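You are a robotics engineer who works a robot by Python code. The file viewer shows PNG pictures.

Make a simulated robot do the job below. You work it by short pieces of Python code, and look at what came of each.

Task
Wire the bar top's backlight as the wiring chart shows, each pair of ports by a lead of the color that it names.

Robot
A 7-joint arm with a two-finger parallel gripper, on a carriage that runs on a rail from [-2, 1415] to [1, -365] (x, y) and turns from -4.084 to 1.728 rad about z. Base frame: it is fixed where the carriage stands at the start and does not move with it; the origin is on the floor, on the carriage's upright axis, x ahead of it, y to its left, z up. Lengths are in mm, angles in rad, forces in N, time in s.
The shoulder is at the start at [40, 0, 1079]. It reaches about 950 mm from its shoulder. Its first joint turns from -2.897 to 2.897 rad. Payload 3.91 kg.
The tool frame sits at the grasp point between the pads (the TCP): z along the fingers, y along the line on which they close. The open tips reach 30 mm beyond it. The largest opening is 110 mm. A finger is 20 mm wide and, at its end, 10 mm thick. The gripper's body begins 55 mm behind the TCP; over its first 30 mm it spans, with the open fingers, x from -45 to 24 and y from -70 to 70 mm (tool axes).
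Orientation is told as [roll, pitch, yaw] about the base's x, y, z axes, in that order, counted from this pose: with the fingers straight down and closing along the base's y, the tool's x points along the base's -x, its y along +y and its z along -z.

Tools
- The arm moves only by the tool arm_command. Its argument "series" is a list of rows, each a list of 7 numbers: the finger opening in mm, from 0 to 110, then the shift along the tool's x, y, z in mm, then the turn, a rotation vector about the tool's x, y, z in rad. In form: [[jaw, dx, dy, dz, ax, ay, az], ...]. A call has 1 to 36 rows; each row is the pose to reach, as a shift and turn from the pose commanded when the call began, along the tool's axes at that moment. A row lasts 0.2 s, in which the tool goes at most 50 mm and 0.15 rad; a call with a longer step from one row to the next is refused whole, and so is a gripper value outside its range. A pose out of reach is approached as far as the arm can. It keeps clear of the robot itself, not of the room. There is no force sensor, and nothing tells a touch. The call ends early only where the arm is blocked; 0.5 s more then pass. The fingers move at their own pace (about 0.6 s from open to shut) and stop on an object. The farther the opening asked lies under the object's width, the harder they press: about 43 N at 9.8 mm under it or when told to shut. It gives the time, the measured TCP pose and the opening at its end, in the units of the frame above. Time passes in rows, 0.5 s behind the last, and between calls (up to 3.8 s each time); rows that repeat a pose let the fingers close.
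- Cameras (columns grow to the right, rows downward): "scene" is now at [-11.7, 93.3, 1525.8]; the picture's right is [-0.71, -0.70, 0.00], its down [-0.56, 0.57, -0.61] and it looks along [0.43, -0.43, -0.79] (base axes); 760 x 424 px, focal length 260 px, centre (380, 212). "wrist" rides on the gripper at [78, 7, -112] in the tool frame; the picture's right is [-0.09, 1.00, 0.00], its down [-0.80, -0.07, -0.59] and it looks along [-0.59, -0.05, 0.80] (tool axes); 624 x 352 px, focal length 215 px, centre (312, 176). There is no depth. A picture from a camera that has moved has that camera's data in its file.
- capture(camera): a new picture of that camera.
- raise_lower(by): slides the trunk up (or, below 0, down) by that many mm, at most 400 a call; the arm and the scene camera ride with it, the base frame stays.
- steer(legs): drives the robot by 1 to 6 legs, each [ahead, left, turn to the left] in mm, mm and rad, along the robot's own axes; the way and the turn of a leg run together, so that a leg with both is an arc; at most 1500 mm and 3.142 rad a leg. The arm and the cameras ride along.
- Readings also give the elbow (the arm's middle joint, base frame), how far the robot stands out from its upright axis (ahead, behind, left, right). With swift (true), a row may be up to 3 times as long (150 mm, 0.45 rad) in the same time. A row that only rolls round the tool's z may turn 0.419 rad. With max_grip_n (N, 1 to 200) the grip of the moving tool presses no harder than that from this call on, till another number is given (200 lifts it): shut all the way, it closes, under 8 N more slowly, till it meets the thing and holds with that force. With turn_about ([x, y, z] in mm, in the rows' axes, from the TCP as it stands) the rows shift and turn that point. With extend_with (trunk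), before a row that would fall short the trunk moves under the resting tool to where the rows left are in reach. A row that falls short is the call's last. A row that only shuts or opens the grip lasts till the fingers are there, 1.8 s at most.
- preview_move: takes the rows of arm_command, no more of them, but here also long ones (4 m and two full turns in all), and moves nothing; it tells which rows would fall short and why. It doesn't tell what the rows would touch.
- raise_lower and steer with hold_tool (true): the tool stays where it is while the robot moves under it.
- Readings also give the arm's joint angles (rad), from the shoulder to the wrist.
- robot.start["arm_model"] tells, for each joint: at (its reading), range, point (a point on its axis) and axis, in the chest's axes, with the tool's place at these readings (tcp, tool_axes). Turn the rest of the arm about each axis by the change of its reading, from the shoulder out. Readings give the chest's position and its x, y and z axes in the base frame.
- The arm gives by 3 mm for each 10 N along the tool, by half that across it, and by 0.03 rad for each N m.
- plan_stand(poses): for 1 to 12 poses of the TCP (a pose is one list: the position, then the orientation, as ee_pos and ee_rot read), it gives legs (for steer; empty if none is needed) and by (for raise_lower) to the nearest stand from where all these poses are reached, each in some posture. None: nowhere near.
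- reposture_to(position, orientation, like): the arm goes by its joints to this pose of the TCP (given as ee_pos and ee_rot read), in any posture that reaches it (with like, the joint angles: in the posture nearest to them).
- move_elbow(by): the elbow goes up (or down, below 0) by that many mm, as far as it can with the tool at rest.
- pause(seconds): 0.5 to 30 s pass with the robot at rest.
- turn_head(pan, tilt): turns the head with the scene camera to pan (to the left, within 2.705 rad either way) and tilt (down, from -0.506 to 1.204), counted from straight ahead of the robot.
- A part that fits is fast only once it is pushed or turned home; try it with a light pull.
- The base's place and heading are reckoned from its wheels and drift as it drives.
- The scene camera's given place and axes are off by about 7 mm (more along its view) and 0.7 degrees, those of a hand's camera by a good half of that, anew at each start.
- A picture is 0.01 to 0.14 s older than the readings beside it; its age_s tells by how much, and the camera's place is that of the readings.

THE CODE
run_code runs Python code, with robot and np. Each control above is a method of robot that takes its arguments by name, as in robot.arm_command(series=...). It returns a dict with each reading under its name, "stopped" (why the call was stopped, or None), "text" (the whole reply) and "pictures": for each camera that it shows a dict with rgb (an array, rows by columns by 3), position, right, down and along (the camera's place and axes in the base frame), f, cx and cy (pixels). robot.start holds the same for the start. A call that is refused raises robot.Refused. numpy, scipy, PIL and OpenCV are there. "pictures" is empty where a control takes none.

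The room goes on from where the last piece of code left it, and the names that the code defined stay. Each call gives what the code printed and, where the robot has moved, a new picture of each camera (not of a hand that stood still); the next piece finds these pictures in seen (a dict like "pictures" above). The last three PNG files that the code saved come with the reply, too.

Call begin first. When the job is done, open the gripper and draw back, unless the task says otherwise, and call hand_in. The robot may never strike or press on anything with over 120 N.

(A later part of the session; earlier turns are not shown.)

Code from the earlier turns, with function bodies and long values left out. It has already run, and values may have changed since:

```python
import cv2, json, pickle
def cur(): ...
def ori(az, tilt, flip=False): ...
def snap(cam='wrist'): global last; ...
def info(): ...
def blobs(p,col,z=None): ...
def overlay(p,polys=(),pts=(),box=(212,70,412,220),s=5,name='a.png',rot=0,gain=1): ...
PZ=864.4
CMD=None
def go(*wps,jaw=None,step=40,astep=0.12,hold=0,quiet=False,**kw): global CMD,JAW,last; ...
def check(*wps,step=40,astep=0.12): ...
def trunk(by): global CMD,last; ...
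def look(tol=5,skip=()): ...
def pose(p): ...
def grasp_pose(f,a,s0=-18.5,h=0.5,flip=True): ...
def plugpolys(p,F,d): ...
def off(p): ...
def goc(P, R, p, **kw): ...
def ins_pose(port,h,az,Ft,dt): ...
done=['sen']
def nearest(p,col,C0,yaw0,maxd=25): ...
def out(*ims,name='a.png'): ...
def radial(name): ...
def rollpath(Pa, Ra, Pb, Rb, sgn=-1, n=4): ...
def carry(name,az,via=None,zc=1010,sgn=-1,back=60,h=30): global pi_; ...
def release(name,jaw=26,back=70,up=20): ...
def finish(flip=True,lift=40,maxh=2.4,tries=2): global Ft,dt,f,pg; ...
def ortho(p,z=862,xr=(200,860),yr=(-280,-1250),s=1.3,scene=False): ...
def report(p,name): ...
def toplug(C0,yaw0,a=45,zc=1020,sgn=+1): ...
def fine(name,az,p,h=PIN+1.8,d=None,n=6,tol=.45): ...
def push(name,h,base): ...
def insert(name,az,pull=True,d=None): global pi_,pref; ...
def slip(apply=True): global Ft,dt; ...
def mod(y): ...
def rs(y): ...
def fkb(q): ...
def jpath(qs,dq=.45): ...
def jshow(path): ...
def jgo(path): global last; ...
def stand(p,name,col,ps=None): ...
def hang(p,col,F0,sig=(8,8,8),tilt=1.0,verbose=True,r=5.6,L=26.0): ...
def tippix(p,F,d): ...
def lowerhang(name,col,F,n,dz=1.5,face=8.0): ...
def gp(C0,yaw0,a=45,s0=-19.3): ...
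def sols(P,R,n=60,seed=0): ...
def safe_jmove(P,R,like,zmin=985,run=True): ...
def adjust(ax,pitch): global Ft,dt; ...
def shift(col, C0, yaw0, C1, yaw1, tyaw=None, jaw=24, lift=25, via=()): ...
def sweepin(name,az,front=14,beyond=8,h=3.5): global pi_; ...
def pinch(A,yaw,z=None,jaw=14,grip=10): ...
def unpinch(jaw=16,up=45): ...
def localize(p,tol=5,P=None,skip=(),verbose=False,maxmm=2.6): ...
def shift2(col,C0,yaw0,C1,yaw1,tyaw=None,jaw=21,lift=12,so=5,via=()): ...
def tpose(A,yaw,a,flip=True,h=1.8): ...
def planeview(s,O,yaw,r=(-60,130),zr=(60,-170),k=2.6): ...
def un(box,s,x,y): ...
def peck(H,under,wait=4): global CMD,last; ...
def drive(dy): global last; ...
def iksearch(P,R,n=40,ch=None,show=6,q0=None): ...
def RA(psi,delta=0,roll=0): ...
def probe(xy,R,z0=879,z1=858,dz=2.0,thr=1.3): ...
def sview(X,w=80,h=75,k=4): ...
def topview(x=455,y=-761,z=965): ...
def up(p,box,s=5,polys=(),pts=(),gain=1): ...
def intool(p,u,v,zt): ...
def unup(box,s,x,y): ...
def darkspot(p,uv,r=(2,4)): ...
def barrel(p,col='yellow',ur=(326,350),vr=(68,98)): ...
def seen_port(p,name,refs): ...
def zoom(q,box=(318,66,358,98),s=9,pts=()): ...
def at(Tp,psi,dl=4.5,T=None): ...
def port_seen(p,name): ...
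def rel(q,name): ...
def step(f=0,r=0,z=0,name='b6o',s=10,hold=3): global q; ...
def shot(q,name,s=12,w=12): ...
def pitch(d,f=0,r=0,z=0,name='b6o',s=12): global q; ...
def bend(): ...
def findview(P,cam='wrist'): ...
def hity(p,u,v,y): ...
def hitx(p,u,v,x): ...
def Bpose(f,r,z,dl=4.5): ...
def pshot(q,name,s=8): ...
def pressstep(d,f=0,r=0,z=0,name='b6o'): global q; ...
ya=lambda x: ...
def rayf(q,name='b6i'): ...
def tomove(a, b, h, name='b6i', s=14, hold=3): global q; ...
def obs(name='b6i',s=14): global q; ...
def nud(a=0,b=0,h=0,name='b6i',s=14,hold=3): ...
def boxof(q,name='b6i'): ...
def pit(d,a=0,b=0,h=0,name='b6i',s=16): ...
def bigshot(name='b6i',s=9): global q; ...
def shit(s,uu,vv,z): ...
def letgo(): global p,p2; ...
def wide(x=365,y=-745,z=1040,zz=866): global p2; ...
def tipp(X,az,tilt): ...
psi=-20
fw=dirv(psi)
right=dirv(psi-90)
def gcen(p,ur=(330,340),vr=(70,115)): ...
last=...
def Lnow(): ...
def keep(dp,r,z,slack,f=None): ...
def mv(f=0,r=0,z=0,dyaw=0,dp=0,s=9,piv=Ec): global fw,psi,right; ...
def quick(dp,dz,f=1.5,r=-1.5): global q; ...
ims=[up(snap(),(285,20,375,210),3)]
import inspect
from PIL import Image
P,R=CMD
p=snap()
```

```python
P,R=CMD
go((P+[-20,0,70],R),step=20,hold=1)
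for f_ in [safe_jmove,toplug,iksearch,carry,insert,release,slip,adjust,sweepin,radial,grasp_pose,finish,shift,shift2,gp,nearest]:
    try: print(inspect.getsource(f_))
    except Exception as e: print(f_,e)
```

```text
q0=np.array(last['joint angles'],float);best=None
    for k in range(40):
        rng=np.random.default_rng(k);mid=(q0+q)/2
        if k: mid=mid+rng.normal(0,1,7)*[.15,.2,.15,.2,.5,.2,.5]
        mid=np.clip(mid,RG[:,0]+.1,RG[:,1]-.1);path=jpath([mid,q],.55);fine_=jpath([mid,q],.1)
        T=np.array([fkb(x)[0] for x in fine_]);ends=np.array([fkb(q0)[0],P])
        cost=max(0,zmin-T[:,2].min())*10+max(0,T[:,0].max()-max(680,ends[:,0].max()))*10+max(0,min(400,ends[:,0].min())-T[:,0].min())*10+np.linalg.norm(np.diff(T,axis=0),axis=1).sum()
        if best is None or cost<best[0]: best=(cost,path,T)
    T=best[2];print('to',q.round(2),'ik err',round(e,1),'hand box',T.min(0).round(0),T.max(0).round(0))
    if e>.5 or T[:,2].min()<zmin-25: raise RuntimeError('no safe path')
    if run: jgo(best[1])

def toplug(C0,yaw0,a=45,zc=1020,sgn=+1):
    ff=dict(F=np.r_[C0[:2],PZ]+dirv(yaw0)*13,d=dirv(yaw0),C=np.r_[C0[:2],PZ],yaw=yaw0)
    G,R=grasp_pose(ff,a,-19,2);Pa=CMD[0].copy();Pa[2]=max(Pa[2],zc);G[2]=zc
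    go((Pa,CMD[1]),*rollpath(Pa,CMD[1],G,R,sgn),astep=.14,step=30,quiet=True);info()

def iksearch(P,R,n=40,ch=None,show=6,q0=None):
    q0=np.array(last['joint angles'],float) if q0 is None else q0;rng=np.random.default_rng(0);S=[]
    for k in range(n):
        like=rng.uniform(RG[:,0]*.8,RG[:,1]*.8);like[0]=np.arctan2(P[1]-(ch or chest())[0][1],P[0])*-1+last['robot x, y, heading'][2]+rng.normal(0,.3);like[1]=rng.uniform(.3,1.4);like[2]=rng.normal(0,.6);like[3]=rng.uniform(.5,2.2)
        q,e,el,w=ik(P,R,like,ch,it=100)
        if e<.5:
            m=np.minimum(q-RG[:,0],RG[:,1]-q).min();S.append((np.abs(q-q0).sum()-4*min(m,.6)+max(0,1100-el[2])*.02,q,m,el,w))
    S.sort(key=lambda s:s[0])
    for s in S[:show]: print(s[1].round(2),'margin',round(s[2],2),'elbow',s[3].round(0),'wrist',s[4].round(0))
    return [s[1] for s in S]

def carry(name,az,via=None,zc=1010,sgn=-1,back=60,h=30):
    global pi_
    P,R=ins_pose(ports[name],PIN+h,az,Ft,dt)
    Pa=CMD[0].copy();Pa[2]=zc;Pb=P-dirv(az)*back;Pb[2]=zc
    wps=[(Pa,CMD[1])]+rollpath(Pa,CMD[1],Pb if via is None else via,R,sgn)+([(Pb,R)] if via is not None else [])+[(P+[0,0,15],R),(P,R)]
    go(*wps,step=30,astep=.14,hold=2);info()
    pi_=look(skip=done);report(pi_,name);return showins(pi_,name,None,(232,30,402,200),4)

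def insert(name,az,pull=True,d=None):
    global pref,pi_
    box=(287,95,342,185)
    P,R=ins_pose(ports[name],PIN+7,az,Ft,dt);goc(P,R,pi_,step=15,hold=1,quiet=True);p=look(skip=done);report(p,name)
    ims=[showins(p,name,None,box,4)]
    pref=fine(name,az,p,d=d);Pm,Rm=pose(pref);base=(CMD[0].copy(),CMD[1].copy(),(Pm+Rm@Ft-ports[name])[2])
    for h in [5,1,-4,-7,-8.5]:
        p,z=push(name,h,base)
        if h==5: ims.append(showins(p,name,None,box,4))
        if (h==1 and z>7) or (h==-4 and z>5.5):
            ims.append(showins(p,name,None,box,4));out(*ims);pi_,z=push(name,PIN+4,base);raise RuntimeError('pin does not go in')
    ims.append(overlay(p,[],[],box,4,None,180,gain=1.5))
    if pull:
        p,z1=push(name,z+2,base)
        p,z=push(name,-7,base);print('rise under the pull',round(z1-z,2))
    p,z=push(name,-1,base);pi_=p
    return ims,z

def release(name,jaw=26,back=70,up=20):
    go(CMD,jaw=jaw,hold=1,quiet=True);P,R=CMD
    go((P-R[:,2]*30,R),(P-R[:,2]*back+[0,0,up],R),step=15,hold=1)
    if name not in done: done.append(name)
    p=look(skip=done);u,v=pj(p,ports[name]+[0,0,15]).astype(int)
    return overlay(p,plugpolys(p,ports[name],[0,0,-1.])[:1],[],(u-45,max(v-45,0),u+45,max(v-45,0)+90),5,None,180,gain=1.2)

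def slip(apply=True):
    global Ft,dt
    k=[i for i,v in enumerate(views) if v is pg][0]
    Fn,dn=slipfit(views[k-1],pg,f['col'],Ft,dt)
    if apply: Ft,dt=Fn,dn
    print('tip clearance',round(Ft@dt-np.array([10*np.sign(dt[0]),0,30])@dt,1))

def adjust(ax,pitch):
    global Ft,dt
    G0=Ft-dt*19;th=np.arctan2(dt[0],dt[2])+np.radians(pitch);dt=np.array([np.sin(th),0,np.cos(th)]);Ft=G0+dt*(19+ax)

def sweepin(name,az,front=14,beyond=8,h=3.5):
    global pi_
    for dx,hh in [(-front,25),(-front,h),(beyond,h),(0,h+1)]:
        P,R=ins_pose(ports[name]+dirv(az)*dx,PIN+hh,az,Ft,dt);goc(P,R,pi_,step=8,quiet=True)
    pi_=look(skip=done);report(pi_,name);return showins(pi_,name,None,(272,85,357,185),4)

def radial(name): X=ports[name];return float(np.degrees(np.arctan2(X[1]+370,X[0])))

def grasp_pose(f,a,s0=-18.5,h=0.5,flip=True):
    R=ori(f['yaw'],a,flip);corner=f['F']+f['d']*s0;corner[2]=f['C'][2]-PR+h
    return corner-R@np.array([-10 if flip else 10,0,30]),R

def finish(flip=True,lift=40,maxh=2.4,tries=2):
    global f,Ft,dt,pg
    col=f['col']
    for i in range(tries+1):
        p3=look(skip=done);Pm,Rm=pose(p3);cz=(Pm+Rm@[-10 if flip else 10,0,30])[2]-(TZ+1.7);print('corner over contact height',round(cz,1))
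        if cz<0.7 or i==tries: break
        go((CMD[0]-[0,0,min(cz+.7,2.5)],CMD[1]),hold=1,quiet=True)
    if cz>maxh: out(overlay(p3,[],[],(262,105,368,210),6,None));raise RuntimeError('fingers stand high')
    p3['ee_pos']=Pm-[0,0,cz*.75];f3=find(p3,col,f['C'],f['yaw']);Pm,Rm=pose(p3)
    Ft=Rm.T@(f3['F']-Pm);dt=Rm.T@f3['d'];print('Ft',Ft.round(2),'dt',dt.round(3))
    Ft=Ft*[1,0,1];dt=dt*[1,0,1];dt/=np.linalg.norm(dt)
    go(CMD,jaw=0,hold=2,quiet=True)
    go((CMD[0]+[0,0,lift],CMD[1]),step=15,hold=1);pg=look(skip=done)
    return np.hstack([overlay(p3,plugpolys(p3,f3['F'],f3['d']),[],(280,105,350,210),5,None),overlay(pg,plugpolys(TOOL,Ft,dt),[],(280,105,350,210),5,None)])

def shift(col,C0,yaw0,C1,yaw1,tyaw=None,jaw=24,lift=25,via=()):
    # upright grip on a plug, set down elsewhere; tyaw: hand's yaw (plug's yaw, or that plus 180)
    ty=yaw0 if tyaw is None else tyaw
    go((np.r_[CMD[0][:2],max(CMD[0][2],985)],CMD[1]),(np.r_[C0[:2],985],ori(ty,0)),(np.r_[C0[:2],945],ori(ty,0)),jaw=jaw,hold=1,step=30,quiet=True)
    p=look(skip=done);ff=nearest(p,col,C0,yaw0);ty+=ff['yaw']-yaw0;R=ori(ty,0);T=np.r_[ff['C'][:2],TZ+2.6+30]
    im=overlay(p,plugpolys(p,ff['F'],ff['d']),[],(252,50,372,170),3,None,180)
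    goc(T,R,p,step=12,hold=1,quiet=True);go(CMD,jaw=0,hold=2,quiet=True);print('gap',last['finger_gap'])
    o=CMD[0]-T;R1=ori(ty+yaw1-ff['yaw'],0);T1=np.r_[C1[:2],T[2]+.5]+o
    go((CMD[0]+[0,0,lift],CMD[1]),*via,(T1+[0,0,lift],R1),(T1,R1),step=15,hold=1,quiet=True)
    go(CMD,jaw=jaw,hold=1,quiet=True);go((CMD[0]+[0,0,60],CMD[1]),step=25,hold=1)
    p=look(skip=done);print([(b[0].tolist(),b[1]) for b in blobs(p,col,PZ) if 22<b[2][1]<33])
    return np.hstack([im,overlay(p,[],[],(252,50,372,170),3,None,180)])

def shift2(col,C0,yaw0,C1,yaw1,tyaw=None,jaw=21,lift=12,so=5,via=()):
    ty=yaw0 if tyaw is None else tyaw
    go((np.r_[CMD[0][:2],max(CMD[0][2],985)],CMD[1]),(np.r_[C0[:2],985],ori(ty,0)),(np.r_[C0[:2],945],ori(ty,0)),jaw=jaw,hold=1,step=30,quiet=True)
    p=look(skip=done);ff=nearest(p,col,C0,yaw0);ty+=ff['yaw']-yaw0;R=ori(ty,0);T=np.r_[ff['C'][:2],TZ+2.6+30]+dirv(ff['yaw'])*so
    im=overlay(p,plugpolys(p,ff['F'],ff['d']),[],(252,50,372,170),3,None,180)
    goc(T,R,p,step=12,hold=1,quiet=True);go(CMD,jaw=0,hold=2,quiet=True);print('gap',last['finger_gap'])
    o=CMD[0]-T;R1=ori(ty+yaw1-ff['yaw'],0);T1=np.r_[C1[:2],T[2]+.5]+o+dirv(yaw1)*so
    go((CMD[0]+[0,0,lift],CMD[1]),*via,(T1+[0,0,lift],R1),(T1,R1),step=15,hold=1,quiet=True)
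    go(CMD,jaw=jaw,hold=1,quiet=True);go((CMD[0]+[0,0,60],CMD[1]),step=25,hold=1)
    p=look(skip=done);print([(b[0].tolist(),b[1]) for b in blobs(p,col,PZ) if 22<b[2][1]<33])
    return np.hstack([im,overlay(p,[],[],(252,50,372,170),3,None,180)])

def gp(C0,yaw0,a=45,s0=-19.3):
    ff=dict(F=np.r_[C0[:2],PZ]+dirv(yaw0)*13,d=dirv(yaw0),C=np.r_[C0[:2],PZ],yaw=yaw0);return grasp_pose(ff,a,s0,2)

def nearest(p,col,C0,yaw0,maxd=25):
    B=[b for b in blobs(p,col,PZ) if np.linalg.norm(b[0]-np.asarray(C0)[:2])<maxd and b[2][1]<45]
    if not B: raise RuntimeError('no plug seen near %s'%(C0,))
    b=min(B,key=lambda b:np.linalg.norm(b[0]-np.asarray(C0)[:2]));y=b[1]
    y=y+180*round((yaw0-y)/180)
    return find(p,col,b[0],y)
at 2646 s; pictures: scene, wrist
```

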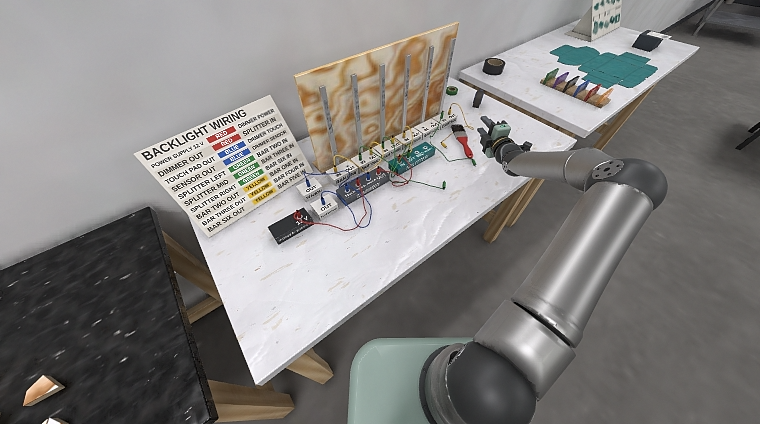

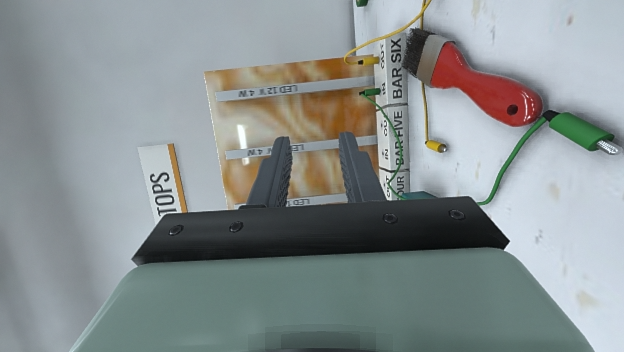

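```python
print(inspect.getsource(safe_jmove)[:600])
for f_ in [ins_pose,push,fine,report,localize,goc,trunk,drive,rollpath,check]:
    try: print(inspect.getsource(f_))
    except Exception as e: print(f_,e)
p=look(skip=done)
out(ortho(p,866,(410,830),(-850,-1300),2.0))
```

```text
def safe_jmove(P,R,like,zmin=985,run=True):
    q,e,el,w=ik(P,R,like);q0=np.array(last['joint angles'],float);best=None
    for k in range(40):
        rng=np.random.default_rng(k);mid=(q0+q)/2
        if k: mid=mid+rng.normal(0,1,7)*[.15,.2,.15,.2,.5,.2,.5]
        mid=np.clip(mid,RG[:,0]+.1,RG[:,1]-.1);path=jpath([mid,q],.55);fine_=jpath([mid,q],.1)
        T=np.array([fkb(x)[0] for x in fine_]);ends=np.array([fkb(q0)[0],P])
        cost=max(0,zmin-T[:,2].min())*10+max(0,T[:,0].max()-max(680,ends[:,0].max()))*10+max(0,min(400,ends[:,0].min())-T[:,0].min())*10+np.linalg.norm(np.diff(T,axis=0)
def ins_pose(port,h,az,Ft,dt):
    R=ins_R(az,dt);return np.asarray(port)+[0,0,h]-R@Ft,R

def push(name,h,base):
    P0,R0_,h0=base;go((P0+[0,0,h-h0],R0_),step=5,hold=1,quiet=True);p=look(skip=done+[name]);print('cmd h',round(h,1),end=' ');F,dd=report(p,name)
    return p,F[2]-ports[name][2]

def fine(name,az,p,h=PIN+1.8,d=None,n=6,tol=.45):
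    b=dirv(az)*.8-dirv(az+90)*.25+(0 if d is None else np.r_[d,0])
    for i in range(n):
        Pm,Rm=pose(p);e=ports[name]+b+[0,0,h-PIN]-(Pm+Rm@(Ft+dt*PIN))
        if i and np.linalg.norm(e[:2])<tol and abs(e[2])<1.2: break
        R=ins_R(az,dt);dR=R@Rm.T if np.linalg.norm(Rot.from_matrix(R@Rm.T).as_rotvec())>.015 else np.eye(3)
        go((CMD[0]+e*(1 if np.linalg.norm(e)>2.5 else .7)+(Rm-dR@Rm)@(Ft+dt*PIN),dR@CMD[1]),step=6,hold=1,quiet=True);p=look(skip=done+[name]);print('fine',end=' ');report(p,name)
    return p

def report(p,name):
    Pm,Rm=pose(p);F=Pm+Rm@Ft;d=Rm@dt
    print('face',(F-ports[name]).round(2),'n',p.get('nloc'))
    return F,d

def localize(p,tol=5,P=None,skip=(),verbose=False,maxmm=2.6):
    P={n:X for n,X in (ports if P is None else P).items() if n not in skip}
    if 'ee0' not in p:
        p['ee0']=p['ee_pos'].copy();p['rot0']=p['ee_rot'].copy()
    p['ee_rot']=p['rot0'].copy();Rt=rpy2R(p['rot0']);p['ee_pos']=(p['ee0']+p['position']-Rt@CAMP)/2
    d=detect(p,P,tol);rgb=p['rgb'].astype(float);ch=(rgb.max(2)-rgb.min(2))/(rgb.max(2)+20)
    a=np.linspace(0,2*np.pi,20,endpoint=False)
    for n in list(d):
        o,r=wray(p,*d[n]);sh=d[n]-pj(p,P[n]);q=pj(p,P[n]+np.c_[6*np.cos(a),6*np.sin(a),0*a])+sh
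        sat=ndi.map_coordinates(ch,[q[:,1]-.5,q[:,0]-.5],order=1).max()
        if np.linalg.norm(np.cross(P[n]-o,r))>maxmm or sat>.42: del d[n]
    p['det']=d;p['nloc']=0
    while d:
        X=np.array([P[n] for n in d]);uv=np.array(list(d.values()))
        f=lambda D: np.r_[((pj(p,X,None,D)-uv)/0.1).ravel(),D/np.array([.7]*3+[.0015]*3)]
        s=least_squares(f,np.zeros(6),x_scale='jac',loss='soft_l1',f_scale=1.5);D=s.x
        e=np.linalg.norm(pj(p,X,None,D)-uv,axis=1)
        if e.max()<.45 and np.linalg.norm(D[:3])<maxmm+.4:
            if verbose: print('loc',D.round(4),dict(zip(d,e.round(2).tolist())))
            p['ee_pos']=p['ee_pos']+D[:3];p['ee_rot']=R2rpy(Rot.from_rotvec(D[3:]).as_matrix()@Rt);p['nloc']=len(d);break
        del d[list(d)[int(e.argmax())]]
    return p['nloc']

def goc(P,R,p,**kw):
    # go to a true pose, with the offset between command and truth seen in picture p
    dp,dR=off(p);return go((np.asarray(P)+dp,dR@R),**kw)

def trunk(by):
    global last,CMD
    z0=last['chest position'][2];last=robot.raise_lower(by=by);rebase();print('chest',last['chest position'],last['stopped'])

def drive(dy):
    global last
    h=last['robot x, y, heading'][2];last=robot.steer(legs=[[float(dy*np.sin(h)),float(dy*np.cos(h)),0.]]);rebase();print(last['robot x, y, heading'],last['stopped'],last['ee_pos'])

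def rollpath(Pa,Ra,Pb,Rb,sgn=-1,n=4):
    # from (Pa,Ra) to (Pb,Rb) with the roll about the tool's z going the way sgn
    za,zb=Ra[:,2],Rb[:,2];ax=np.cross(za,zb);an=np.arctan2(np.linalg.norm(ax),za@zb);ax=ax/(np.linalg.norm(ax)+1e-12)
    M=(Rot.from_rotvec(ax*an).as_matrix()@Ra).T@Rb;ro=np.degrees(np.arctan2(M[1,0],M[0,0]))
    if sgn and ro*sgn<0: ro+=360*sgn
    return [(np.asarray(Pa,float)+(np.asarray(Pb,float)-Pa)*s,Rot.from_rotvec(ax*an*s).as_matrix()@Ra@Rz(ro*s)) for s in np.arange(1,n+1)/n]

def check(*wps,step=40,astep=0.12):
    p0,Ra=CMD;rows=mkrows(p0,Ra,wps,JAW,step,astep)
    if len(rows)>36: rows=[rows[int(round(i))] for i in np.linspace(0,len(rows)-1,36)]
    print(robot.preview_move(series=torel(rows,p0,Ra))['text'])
at 2646 s; pictures: a.png
```

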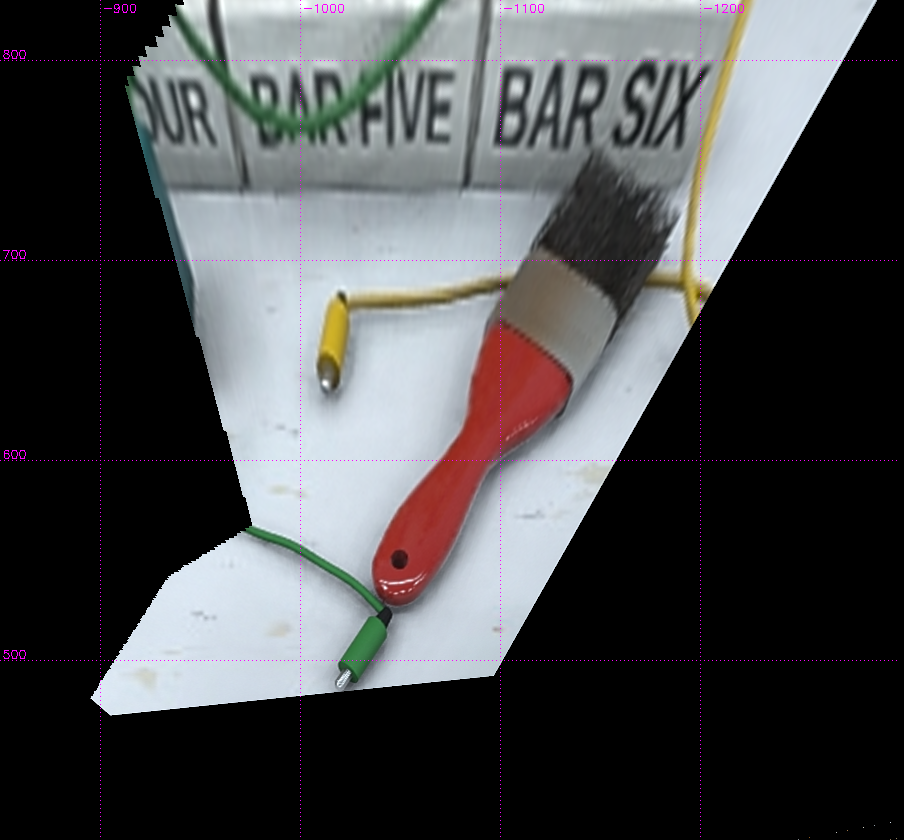

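```python
import linecache
info()
Gb,Rb=tpose([563,-1058],-32,45,True,h=3.5);print(Gb)
S=iksearch(Gb,Rb,n=30,show=8)
print();S2=iksearch(Gb+[-50,30,130],Rb,n=30,show=6)
```

```text
q [0.824, 1.154, 0.663, 1.393, -1.004, -0.635, -1.428] elbow [87.4, -748.2, 1252.7] chest [-0.3, -368.2, 1125.0]
[  551.00678881 -1050.5058099    890.33427125]
[ 0.11  1.36 -0.57  0.82 -1.64 -0.61 -1.26] margin 0.7 elbow [ 292. -668. 1173.] wrist [ 428. -974. 1035.]
[ 0.17  1.33 -0.4   0.82 -1.82 -0.54 -1.24] margin 0.73 elbow [ 279. -678. 1182.] wrist [ 428. -974. 1035.]
[ 0.18  1.32 -0.35  0.82 -1.87 -0.52 -1.23] margin 0.74 elbow [ 274. -681. 1184.] wrist [ 428. -974. 1035.]
[ 0.25  1.31 -0.17  0.82 -2.09 -0.45 -1.17] margin 0.75 elbow [ 258. -693. 1189.] wrist [ 428. -974. 1035.]
[ 0.26  1.31 -0.16  0.82 -2.1  -0.45 -1.17] margin 0.75 elbow [ 258. -693. 1189.] wrist [ 428. -974. 1035.]
[ 0.27  1.3  -0.12  0.82 -2.15 -0.44 -1.15] margin 0.71 elbow [ 255. -696. 1189.] wrist [ 428. -974. 1035.]
[ 0.3   1.3  -0.06  0.82 -2.24 -0.42 -1.11] margin 0.62 elbow [ 249. -700. 1190.] wrist [ 428. -974. 1035.]
[ 0.32  1.3  -0.    0.82 -2.32 -0.4  -1.08] margin 0.54 elbow [ 244. -703. 1190.] wrist [ 428. -974. 1035.]

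[ 0.1   0.98 -0.48  1.21 -1.78 -0.62 -1.35] margin 1.08 elbow [ 264. -632. 1311.] wrist [ 378. -944. 1165.]
[ 0.19  0.94 -0.31  1.21 -1.93 -0.54 -1.31] margin 0.93 elbow [ 242. -645. 1319.] wrist [ 378. -944. 1165.]
[ 0.26  0.93 -0.17  1.21 -2.07 -0.48 -1.26] margin 0.8 elbow [ 226. -655. 1323.] wrist [ 378. -944. 1165.]
[ 0.31  0.92 -0.08  1.21 -2.18 -0.44 -1.2 ] margin 0.68 elbow [ 214. -663. 1324.] wrist [ 378. -944. 1165.]
[ 0.35  0.92 -0.01  1.21 -2.26 -0.42 -1.16] margin 0.6 elbow [ 206. -668. 1324.] wrist [ 378. -944. 1165.]
[ 0.37  0.92  0.03  1.21 -2.31 -0.41 -1.13] margin 0.55 elbow [ 202. -670. 1324.] wrist [ 378. -944. 1165.]
at 2646 s; pictures: none, as the robot has not moved
```

```python
safe_jmove(Gb+[-50,30,130],Rb,[0.1,0.98,-0.48,1.21,-1.78,-0.62,-1.35],zmin=1000)
go((Gb+[-5,3,45],Rb),jaw=50,step=20,hold=2)
p=look(skip=done)
out(overlay(p,[],[],(222,20,402,210),4,None),ortho(p,870,(480,760),(-980,-1220),2.7))
```

```text
to [ 0.1   0.97 -0.48  1.21 -1.78 -0.62 -1.35] ik err 0.0 hand box [  501. -1029.  1006.] [  596. -1008.  1035.]
q [0.105, 0.97, -0.464, 1.208, -1.799, -0.611, -1.347] elbow [260.0, -632.8, 1313.4] chest [0.6, -369.1, 1126.2]
pos [545.9, -1046.7, 934.7] err [-0.1  0.8 -0.6] [ 0.002 -0.004 -0.007] gap 50.6 q [ 0.13  1.24 -0.46  0.91 -1.78 -0.58 -1.24]
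at 2652 s; pictures: scene, wrist, a.png
```

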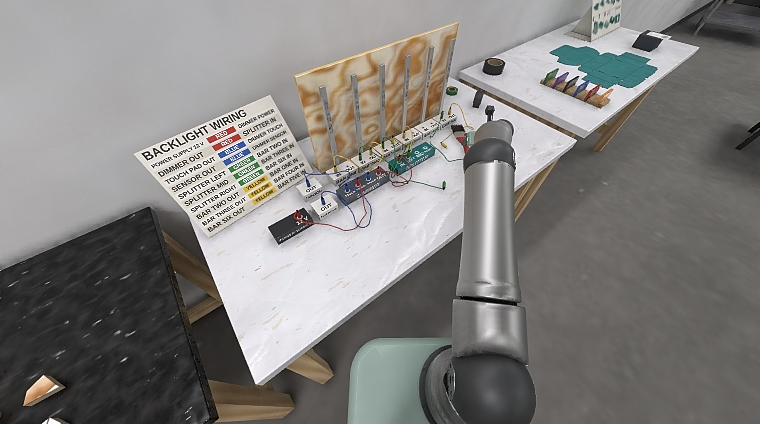

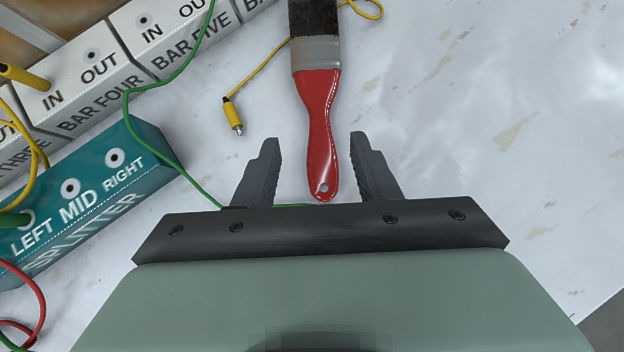

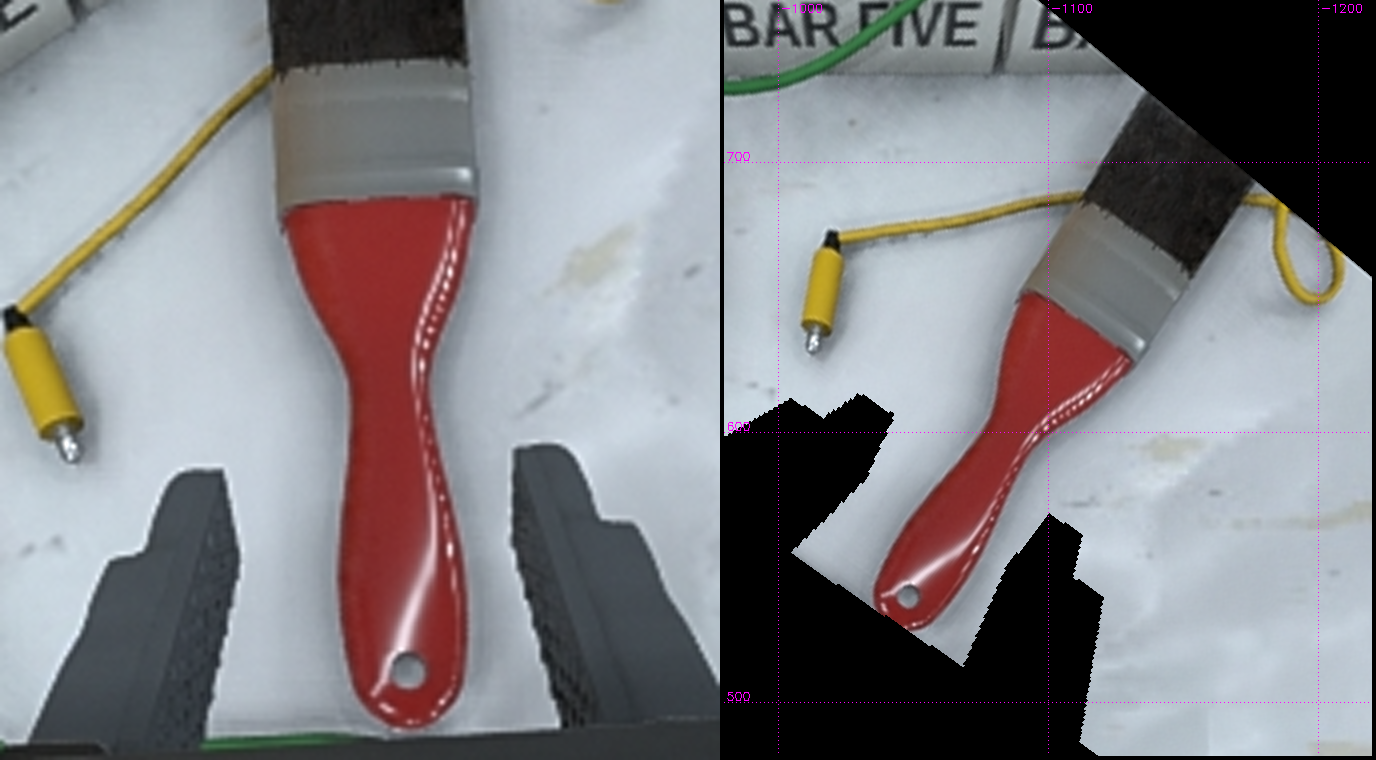

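```python
Gb,Rb=tpose([549,-1054.3],-32,45,True,h=3.0)
goc(Gb+[0,0,15],Rb,p,jaw=42,step=12,quiet=True);goc(Gb,Rb,p,step=8,hold=1)
p1=snap()
go(CMD,jaw=0,hold=3,max_grip_n=200);p2=snap()
go((CMD[0]+[0,0,14],CMD[1]),step=5,hold=2);p3=snap()
out(*[overlay(q_,[],[],(242,0,382,210),3.2,None) for q_ in (p1,p2,p3)])
```

```text
pos [537.1, -1047.5, 887.6] err [ 0.4 -0.3 -1.4] [ 0.002 -0.01  -0.005] gap 42.5 q [ 0.17  1.3  -0.4   0.91 -1.72 -0.54 -1.36]
pos [536.9, -1047.5, 887.7] err [ 0.2 -0.3 -1.3] [ 0.002 -0.008 -0.006] gap 29.6 q [ 0.17  1.3  -0.4   0.9  -1.72 -0.54 -1.36]
pos [536.2, -1047.6, 903.4] err [-0.5 -0.4  0.4] [ 0.002 -0.008 -0.006] gap 29.6 q [ 0.16  1.27 -0.42  0.92 -1.74 -0.56 -1.34]
at 2656 s; pictures: scene, wrist, a.png
```

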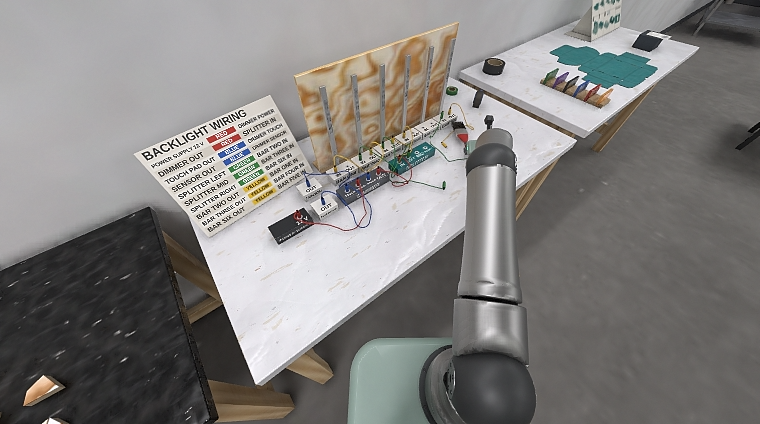

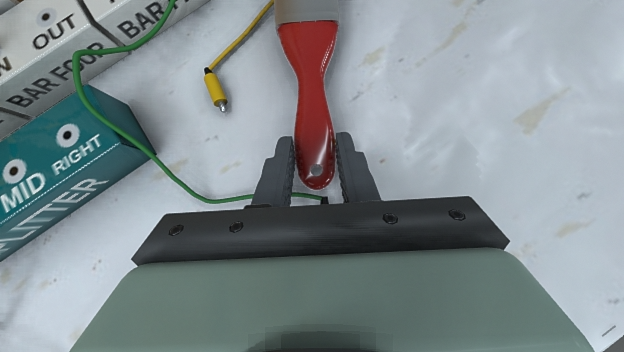

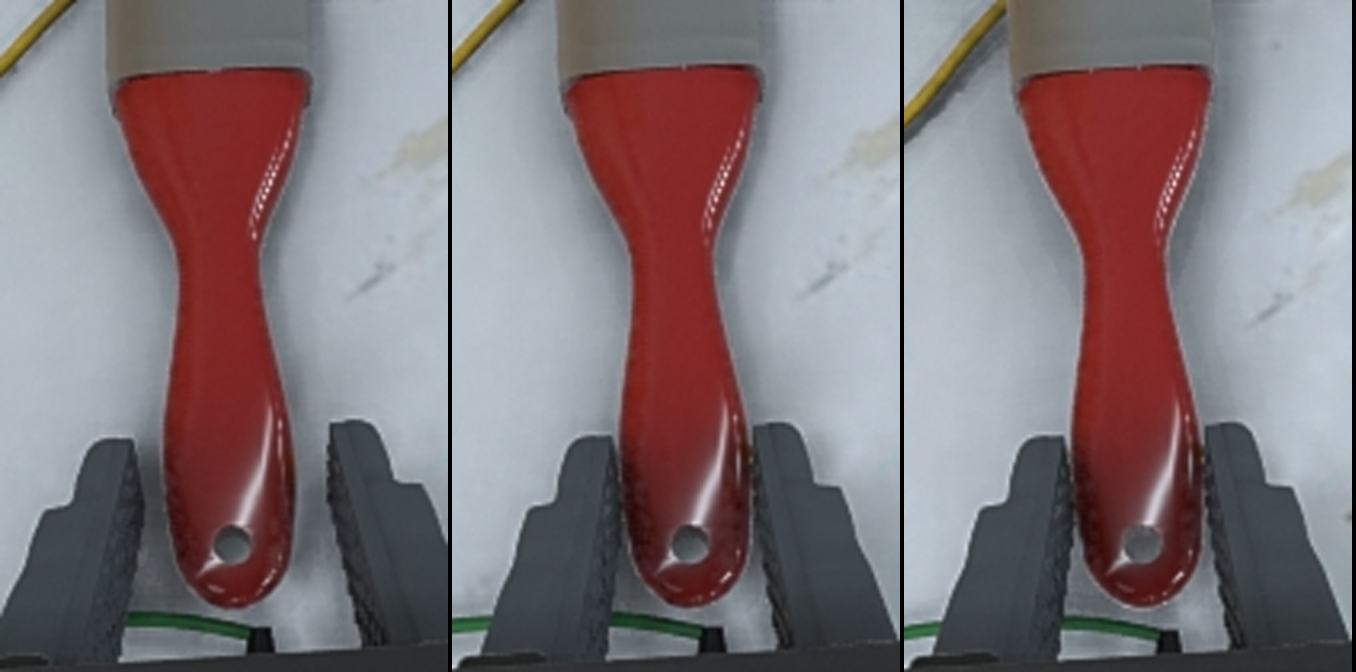

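```python
G1,R1=tpose([415,-1125],-45,45,True,h=3.0)
o=CMD[0]-cur()[0]
wps=[(Gb+[0,0,35],Rb),((Gb+G1)/2+[0,-15,35],ori(-38,45,True)),(G1+[0,0,35],R1)]
check(*wps)
go(*wps,step=14,hold=2)
p=snap()
out(overlay(p,[],[],(172,0,452,210),3,None),sview(np.array([560,-1150,870.]),70,52,6))
```

```text
every row is in reach
pos [406.7, -1115.5, 924.8] err [ 1.7 -0.5 -0. ] [ 0.005 -0.006  0.002] gap 29.6 q [ 0.29  1.19 -0.45  1.05 -1.66 -0.53 -1.37]
at 2664 s; pictures: scene, wrist, a.png
```

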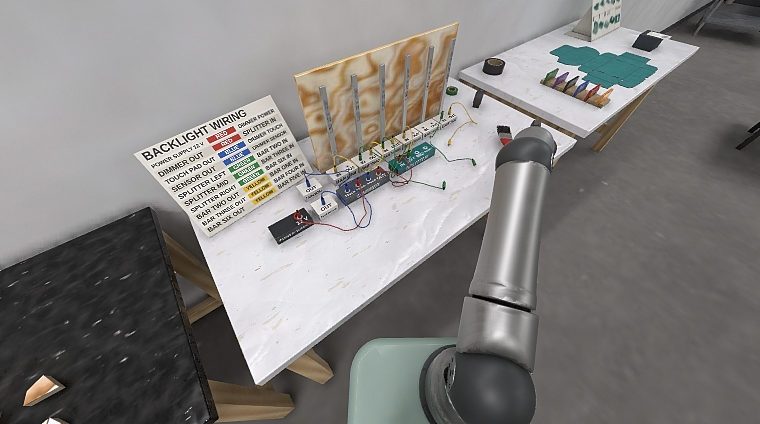

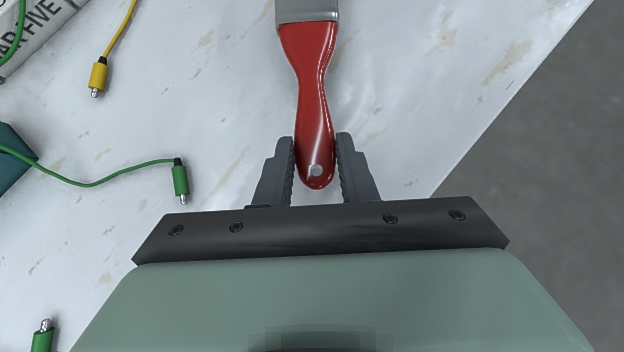

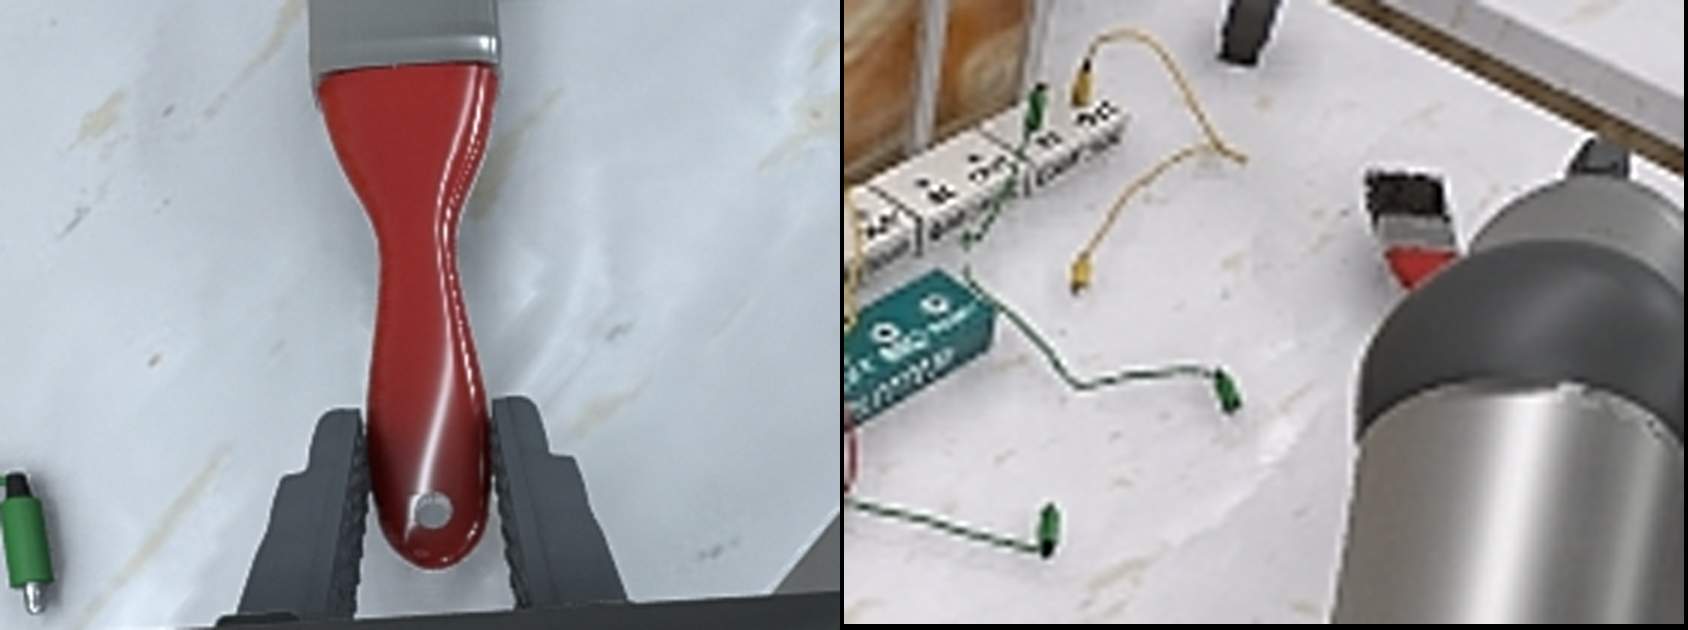

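```python
go((G1+[0,0,8],R1),(G1+[0,0,-0.5],R1),step=8,hold=2)
go(CMD,jaw=46,hold=2,quiet=True)
go((G1+[0,0,60],R1),step=15,hold=1,quiet=True);pbr=snap()
go((np.array([540,-985,965.]),ori(-25,50,True)),step=25,hold=2)
p=look(skip=done);print(p['nloc'])
print([(b[0].tolist(),b[1],b[2]) for b in blobs(p,'yellow',PZ)])
out(ortho(pbr,870,(350,630),(-1060,-1330),2),ortho(p,PZ,(470,800),(-880,-1230),2))
```

```text
pos [407.1, -1115.3, 888.8] err [ 2.1 -0.3 -0.5] [ 0.004 -0.008  0.001] gap 29.6 q [ 0.31  1.25 -0.42  1.02 -1.61 -0.5  -1.44]
pos [542.2, -986.0, 965.3] err [ 2.2 -1.   0.3] [ 0.005 -0.004 -0.004] gap 45.8 q [ 0.14  1.02 -0.3   1.26 -1.52 -0.55 -1.76]
4
[([879.5, -827.5], -22.7, array([100., 124.])), ([682.6, -1246.6], 3.2, array([11., 14.])), ([858.1, -727.9], 33.6, array([ 8., 11.])), ([652.4, -1048.5], -52.1, array([11., 29.])), ([744.9, -840.4], -17.3, array([11., 40.])), ([820.1, -668.5], 40.2, array([12., 29.]))]
at 2670 s; pictures: scene, wrist, a.png
```

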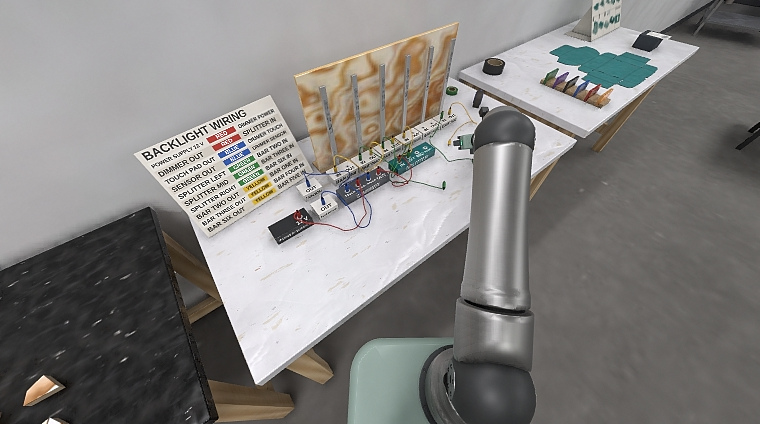

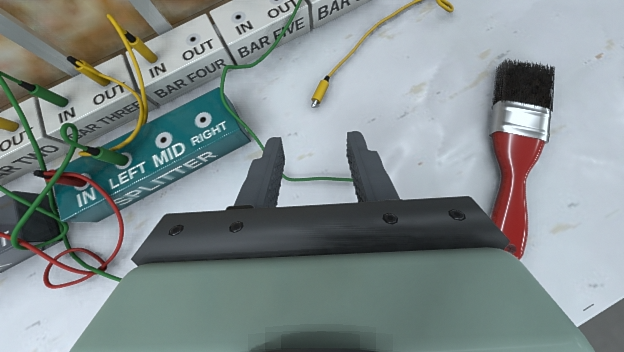

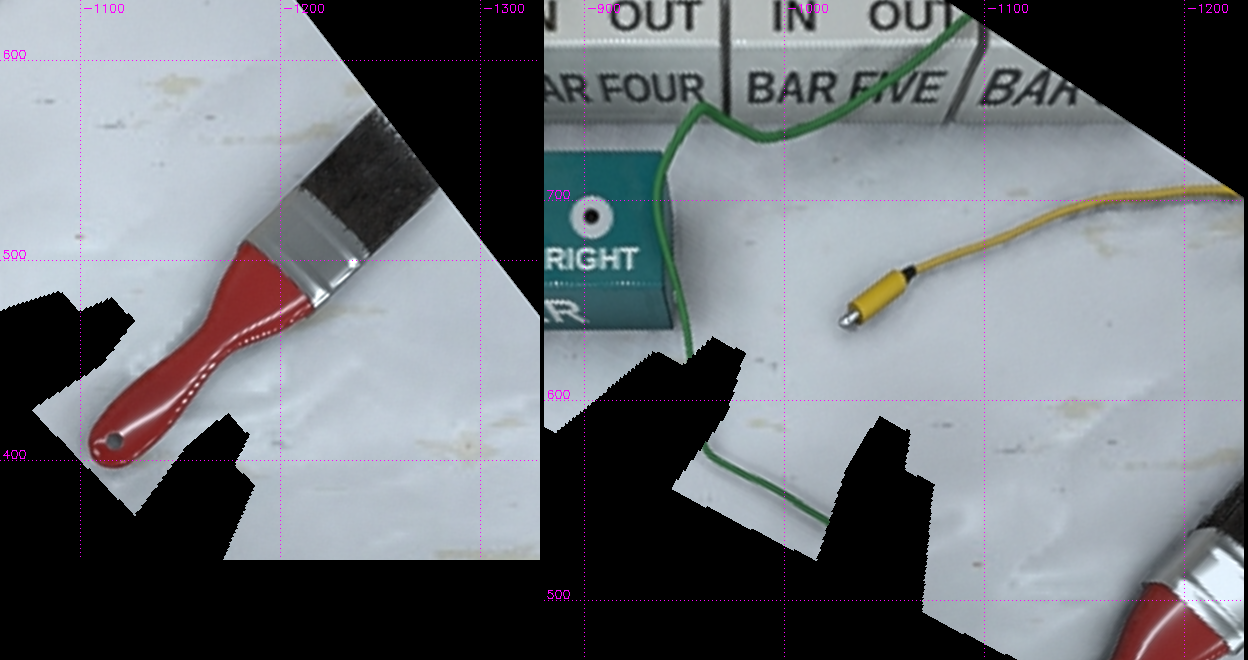

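```python
C0=np.array([652.4,-1048.5]);G,R=tpose(C0,-52,50,True,h=2.0)
check((G+[0,0,30],R),(G,R))
go((G+[0,0,40],R),jaw=26,step=20,hold=2)
p=look(skip=done);f=nearest(p,'yellow',C0,128);print(f['C'],f['yaw'],p['nloc'])
out(overlay(p,plugpolys(p,f['F'],f['d']),[],(232,0,432,210),4,None),sview(np.array([690,-1180,880.]),40,40,10))
```

```text
every row is in reach
pos [644.0, -1034.8, 927.1] err [ 1.8  0.7 -0.4] [ 0.001 -0.003  0.002] gap 26.0 q [-0.07  1.51 -0.92  0.53 -2.   -0.45 -0.23]
plug yellow [  650.8 -1046.2   864.4   127.5     0. ] rms 0.19 n 81
[  650.84423324 -1046.15602921   864.40541885] 127.53851488893419 3
at 2672 s; pictures: scene, wrist, a.png
```

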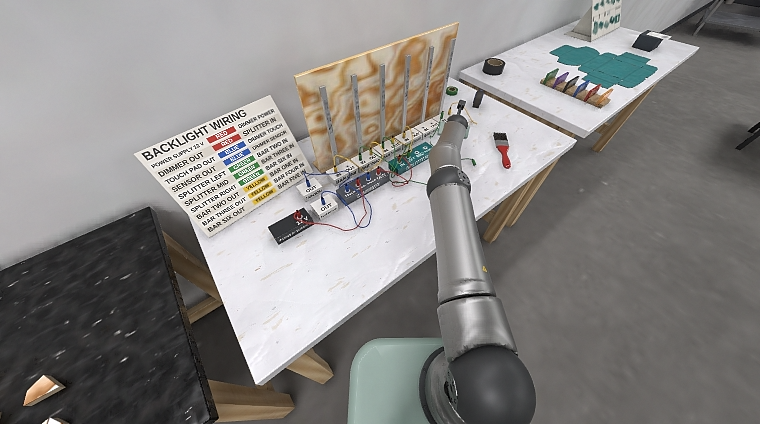

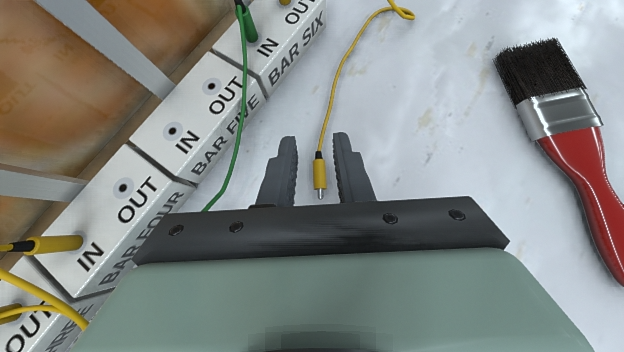

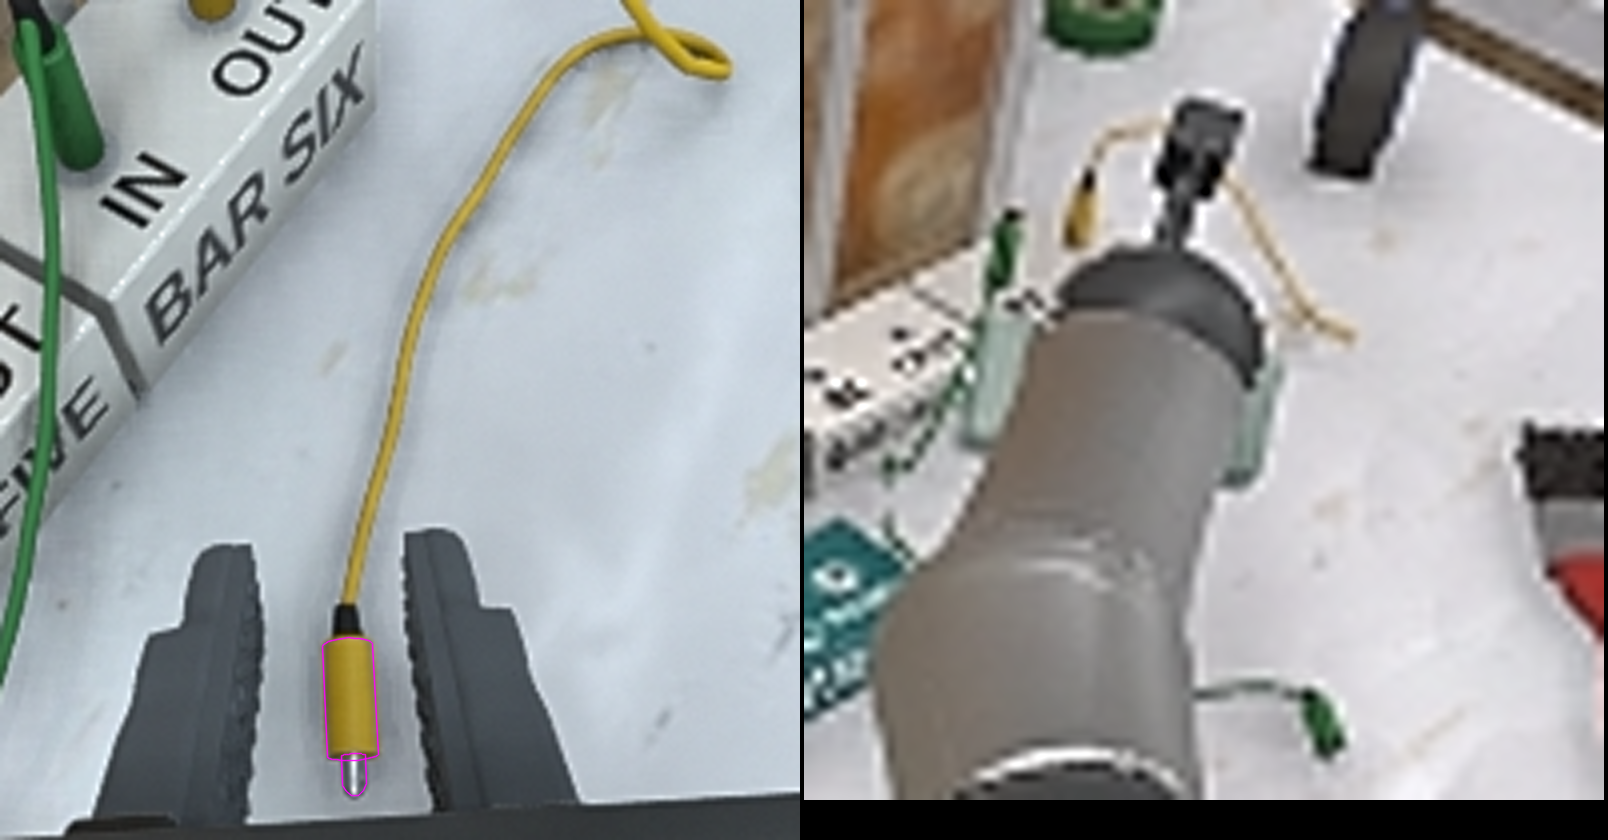

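```python
G,R=tpose(f['C'],-43,47,True,h=2.0)
check((G+[0,0,15],R),(G,R))
goc(G+[0,0,14],R,p,step=12,hold=1);p=look(skip=done)
goc(G+[0,0,-0.5],R,p,step=6,hold=1);p1=look(skip=done);Pm,Rm=pose(p1);print('corner',(Pm+Rm@[-10,0,30]).round(1))
go(CMD,jaw=0,hold=2);o=CMD[0]-G
go((CMD[0]+[0,0,22],CMD[1]),step=10,hold=1);p2=snap()
out(*[overlay(q_,[],[],(252,0,432,210),4,None) for q_ in (p1,p2)])
```

```text
every row is in reach
pos [640.3, -1035.0, 903.8] err [2.9 0.4 1.4] [ 0.    -0.003 -0.001] gap 26.0 q [ 0.02  1.54 -0.82  0.42 -1.95 -0.53 -0.45]
pos [639.3, -1036.1, 887.6] err [ 2.4 -0.6  1.2] [-0.002 -0.004 -0.001] gap 26.0 q [ 0.04  1.58 -0.82  0.38 -1.95 -0.52 -0.45]
corner [  650.1 -1046.3   860.3]
pos [639.4, -1036.0, 887.7] err [ 2.5 -0.5  1.3] [-0.002 -0.004 -0.001] gap 10.6 q [ 0.04  1.58 -0.82  0.38 -1.95 -0.52 -0.45]
pos [637.4, -1035.5, 910.4] err [0.5 0.  2. ] [-0.001 -0.005  0.001] gap 10.6 q [ 0.01  1.52 -0.8   0.46 -1.93 -0.53 -0.5 ]
at 2676 s; pictures: scene, wrist, a.png
```

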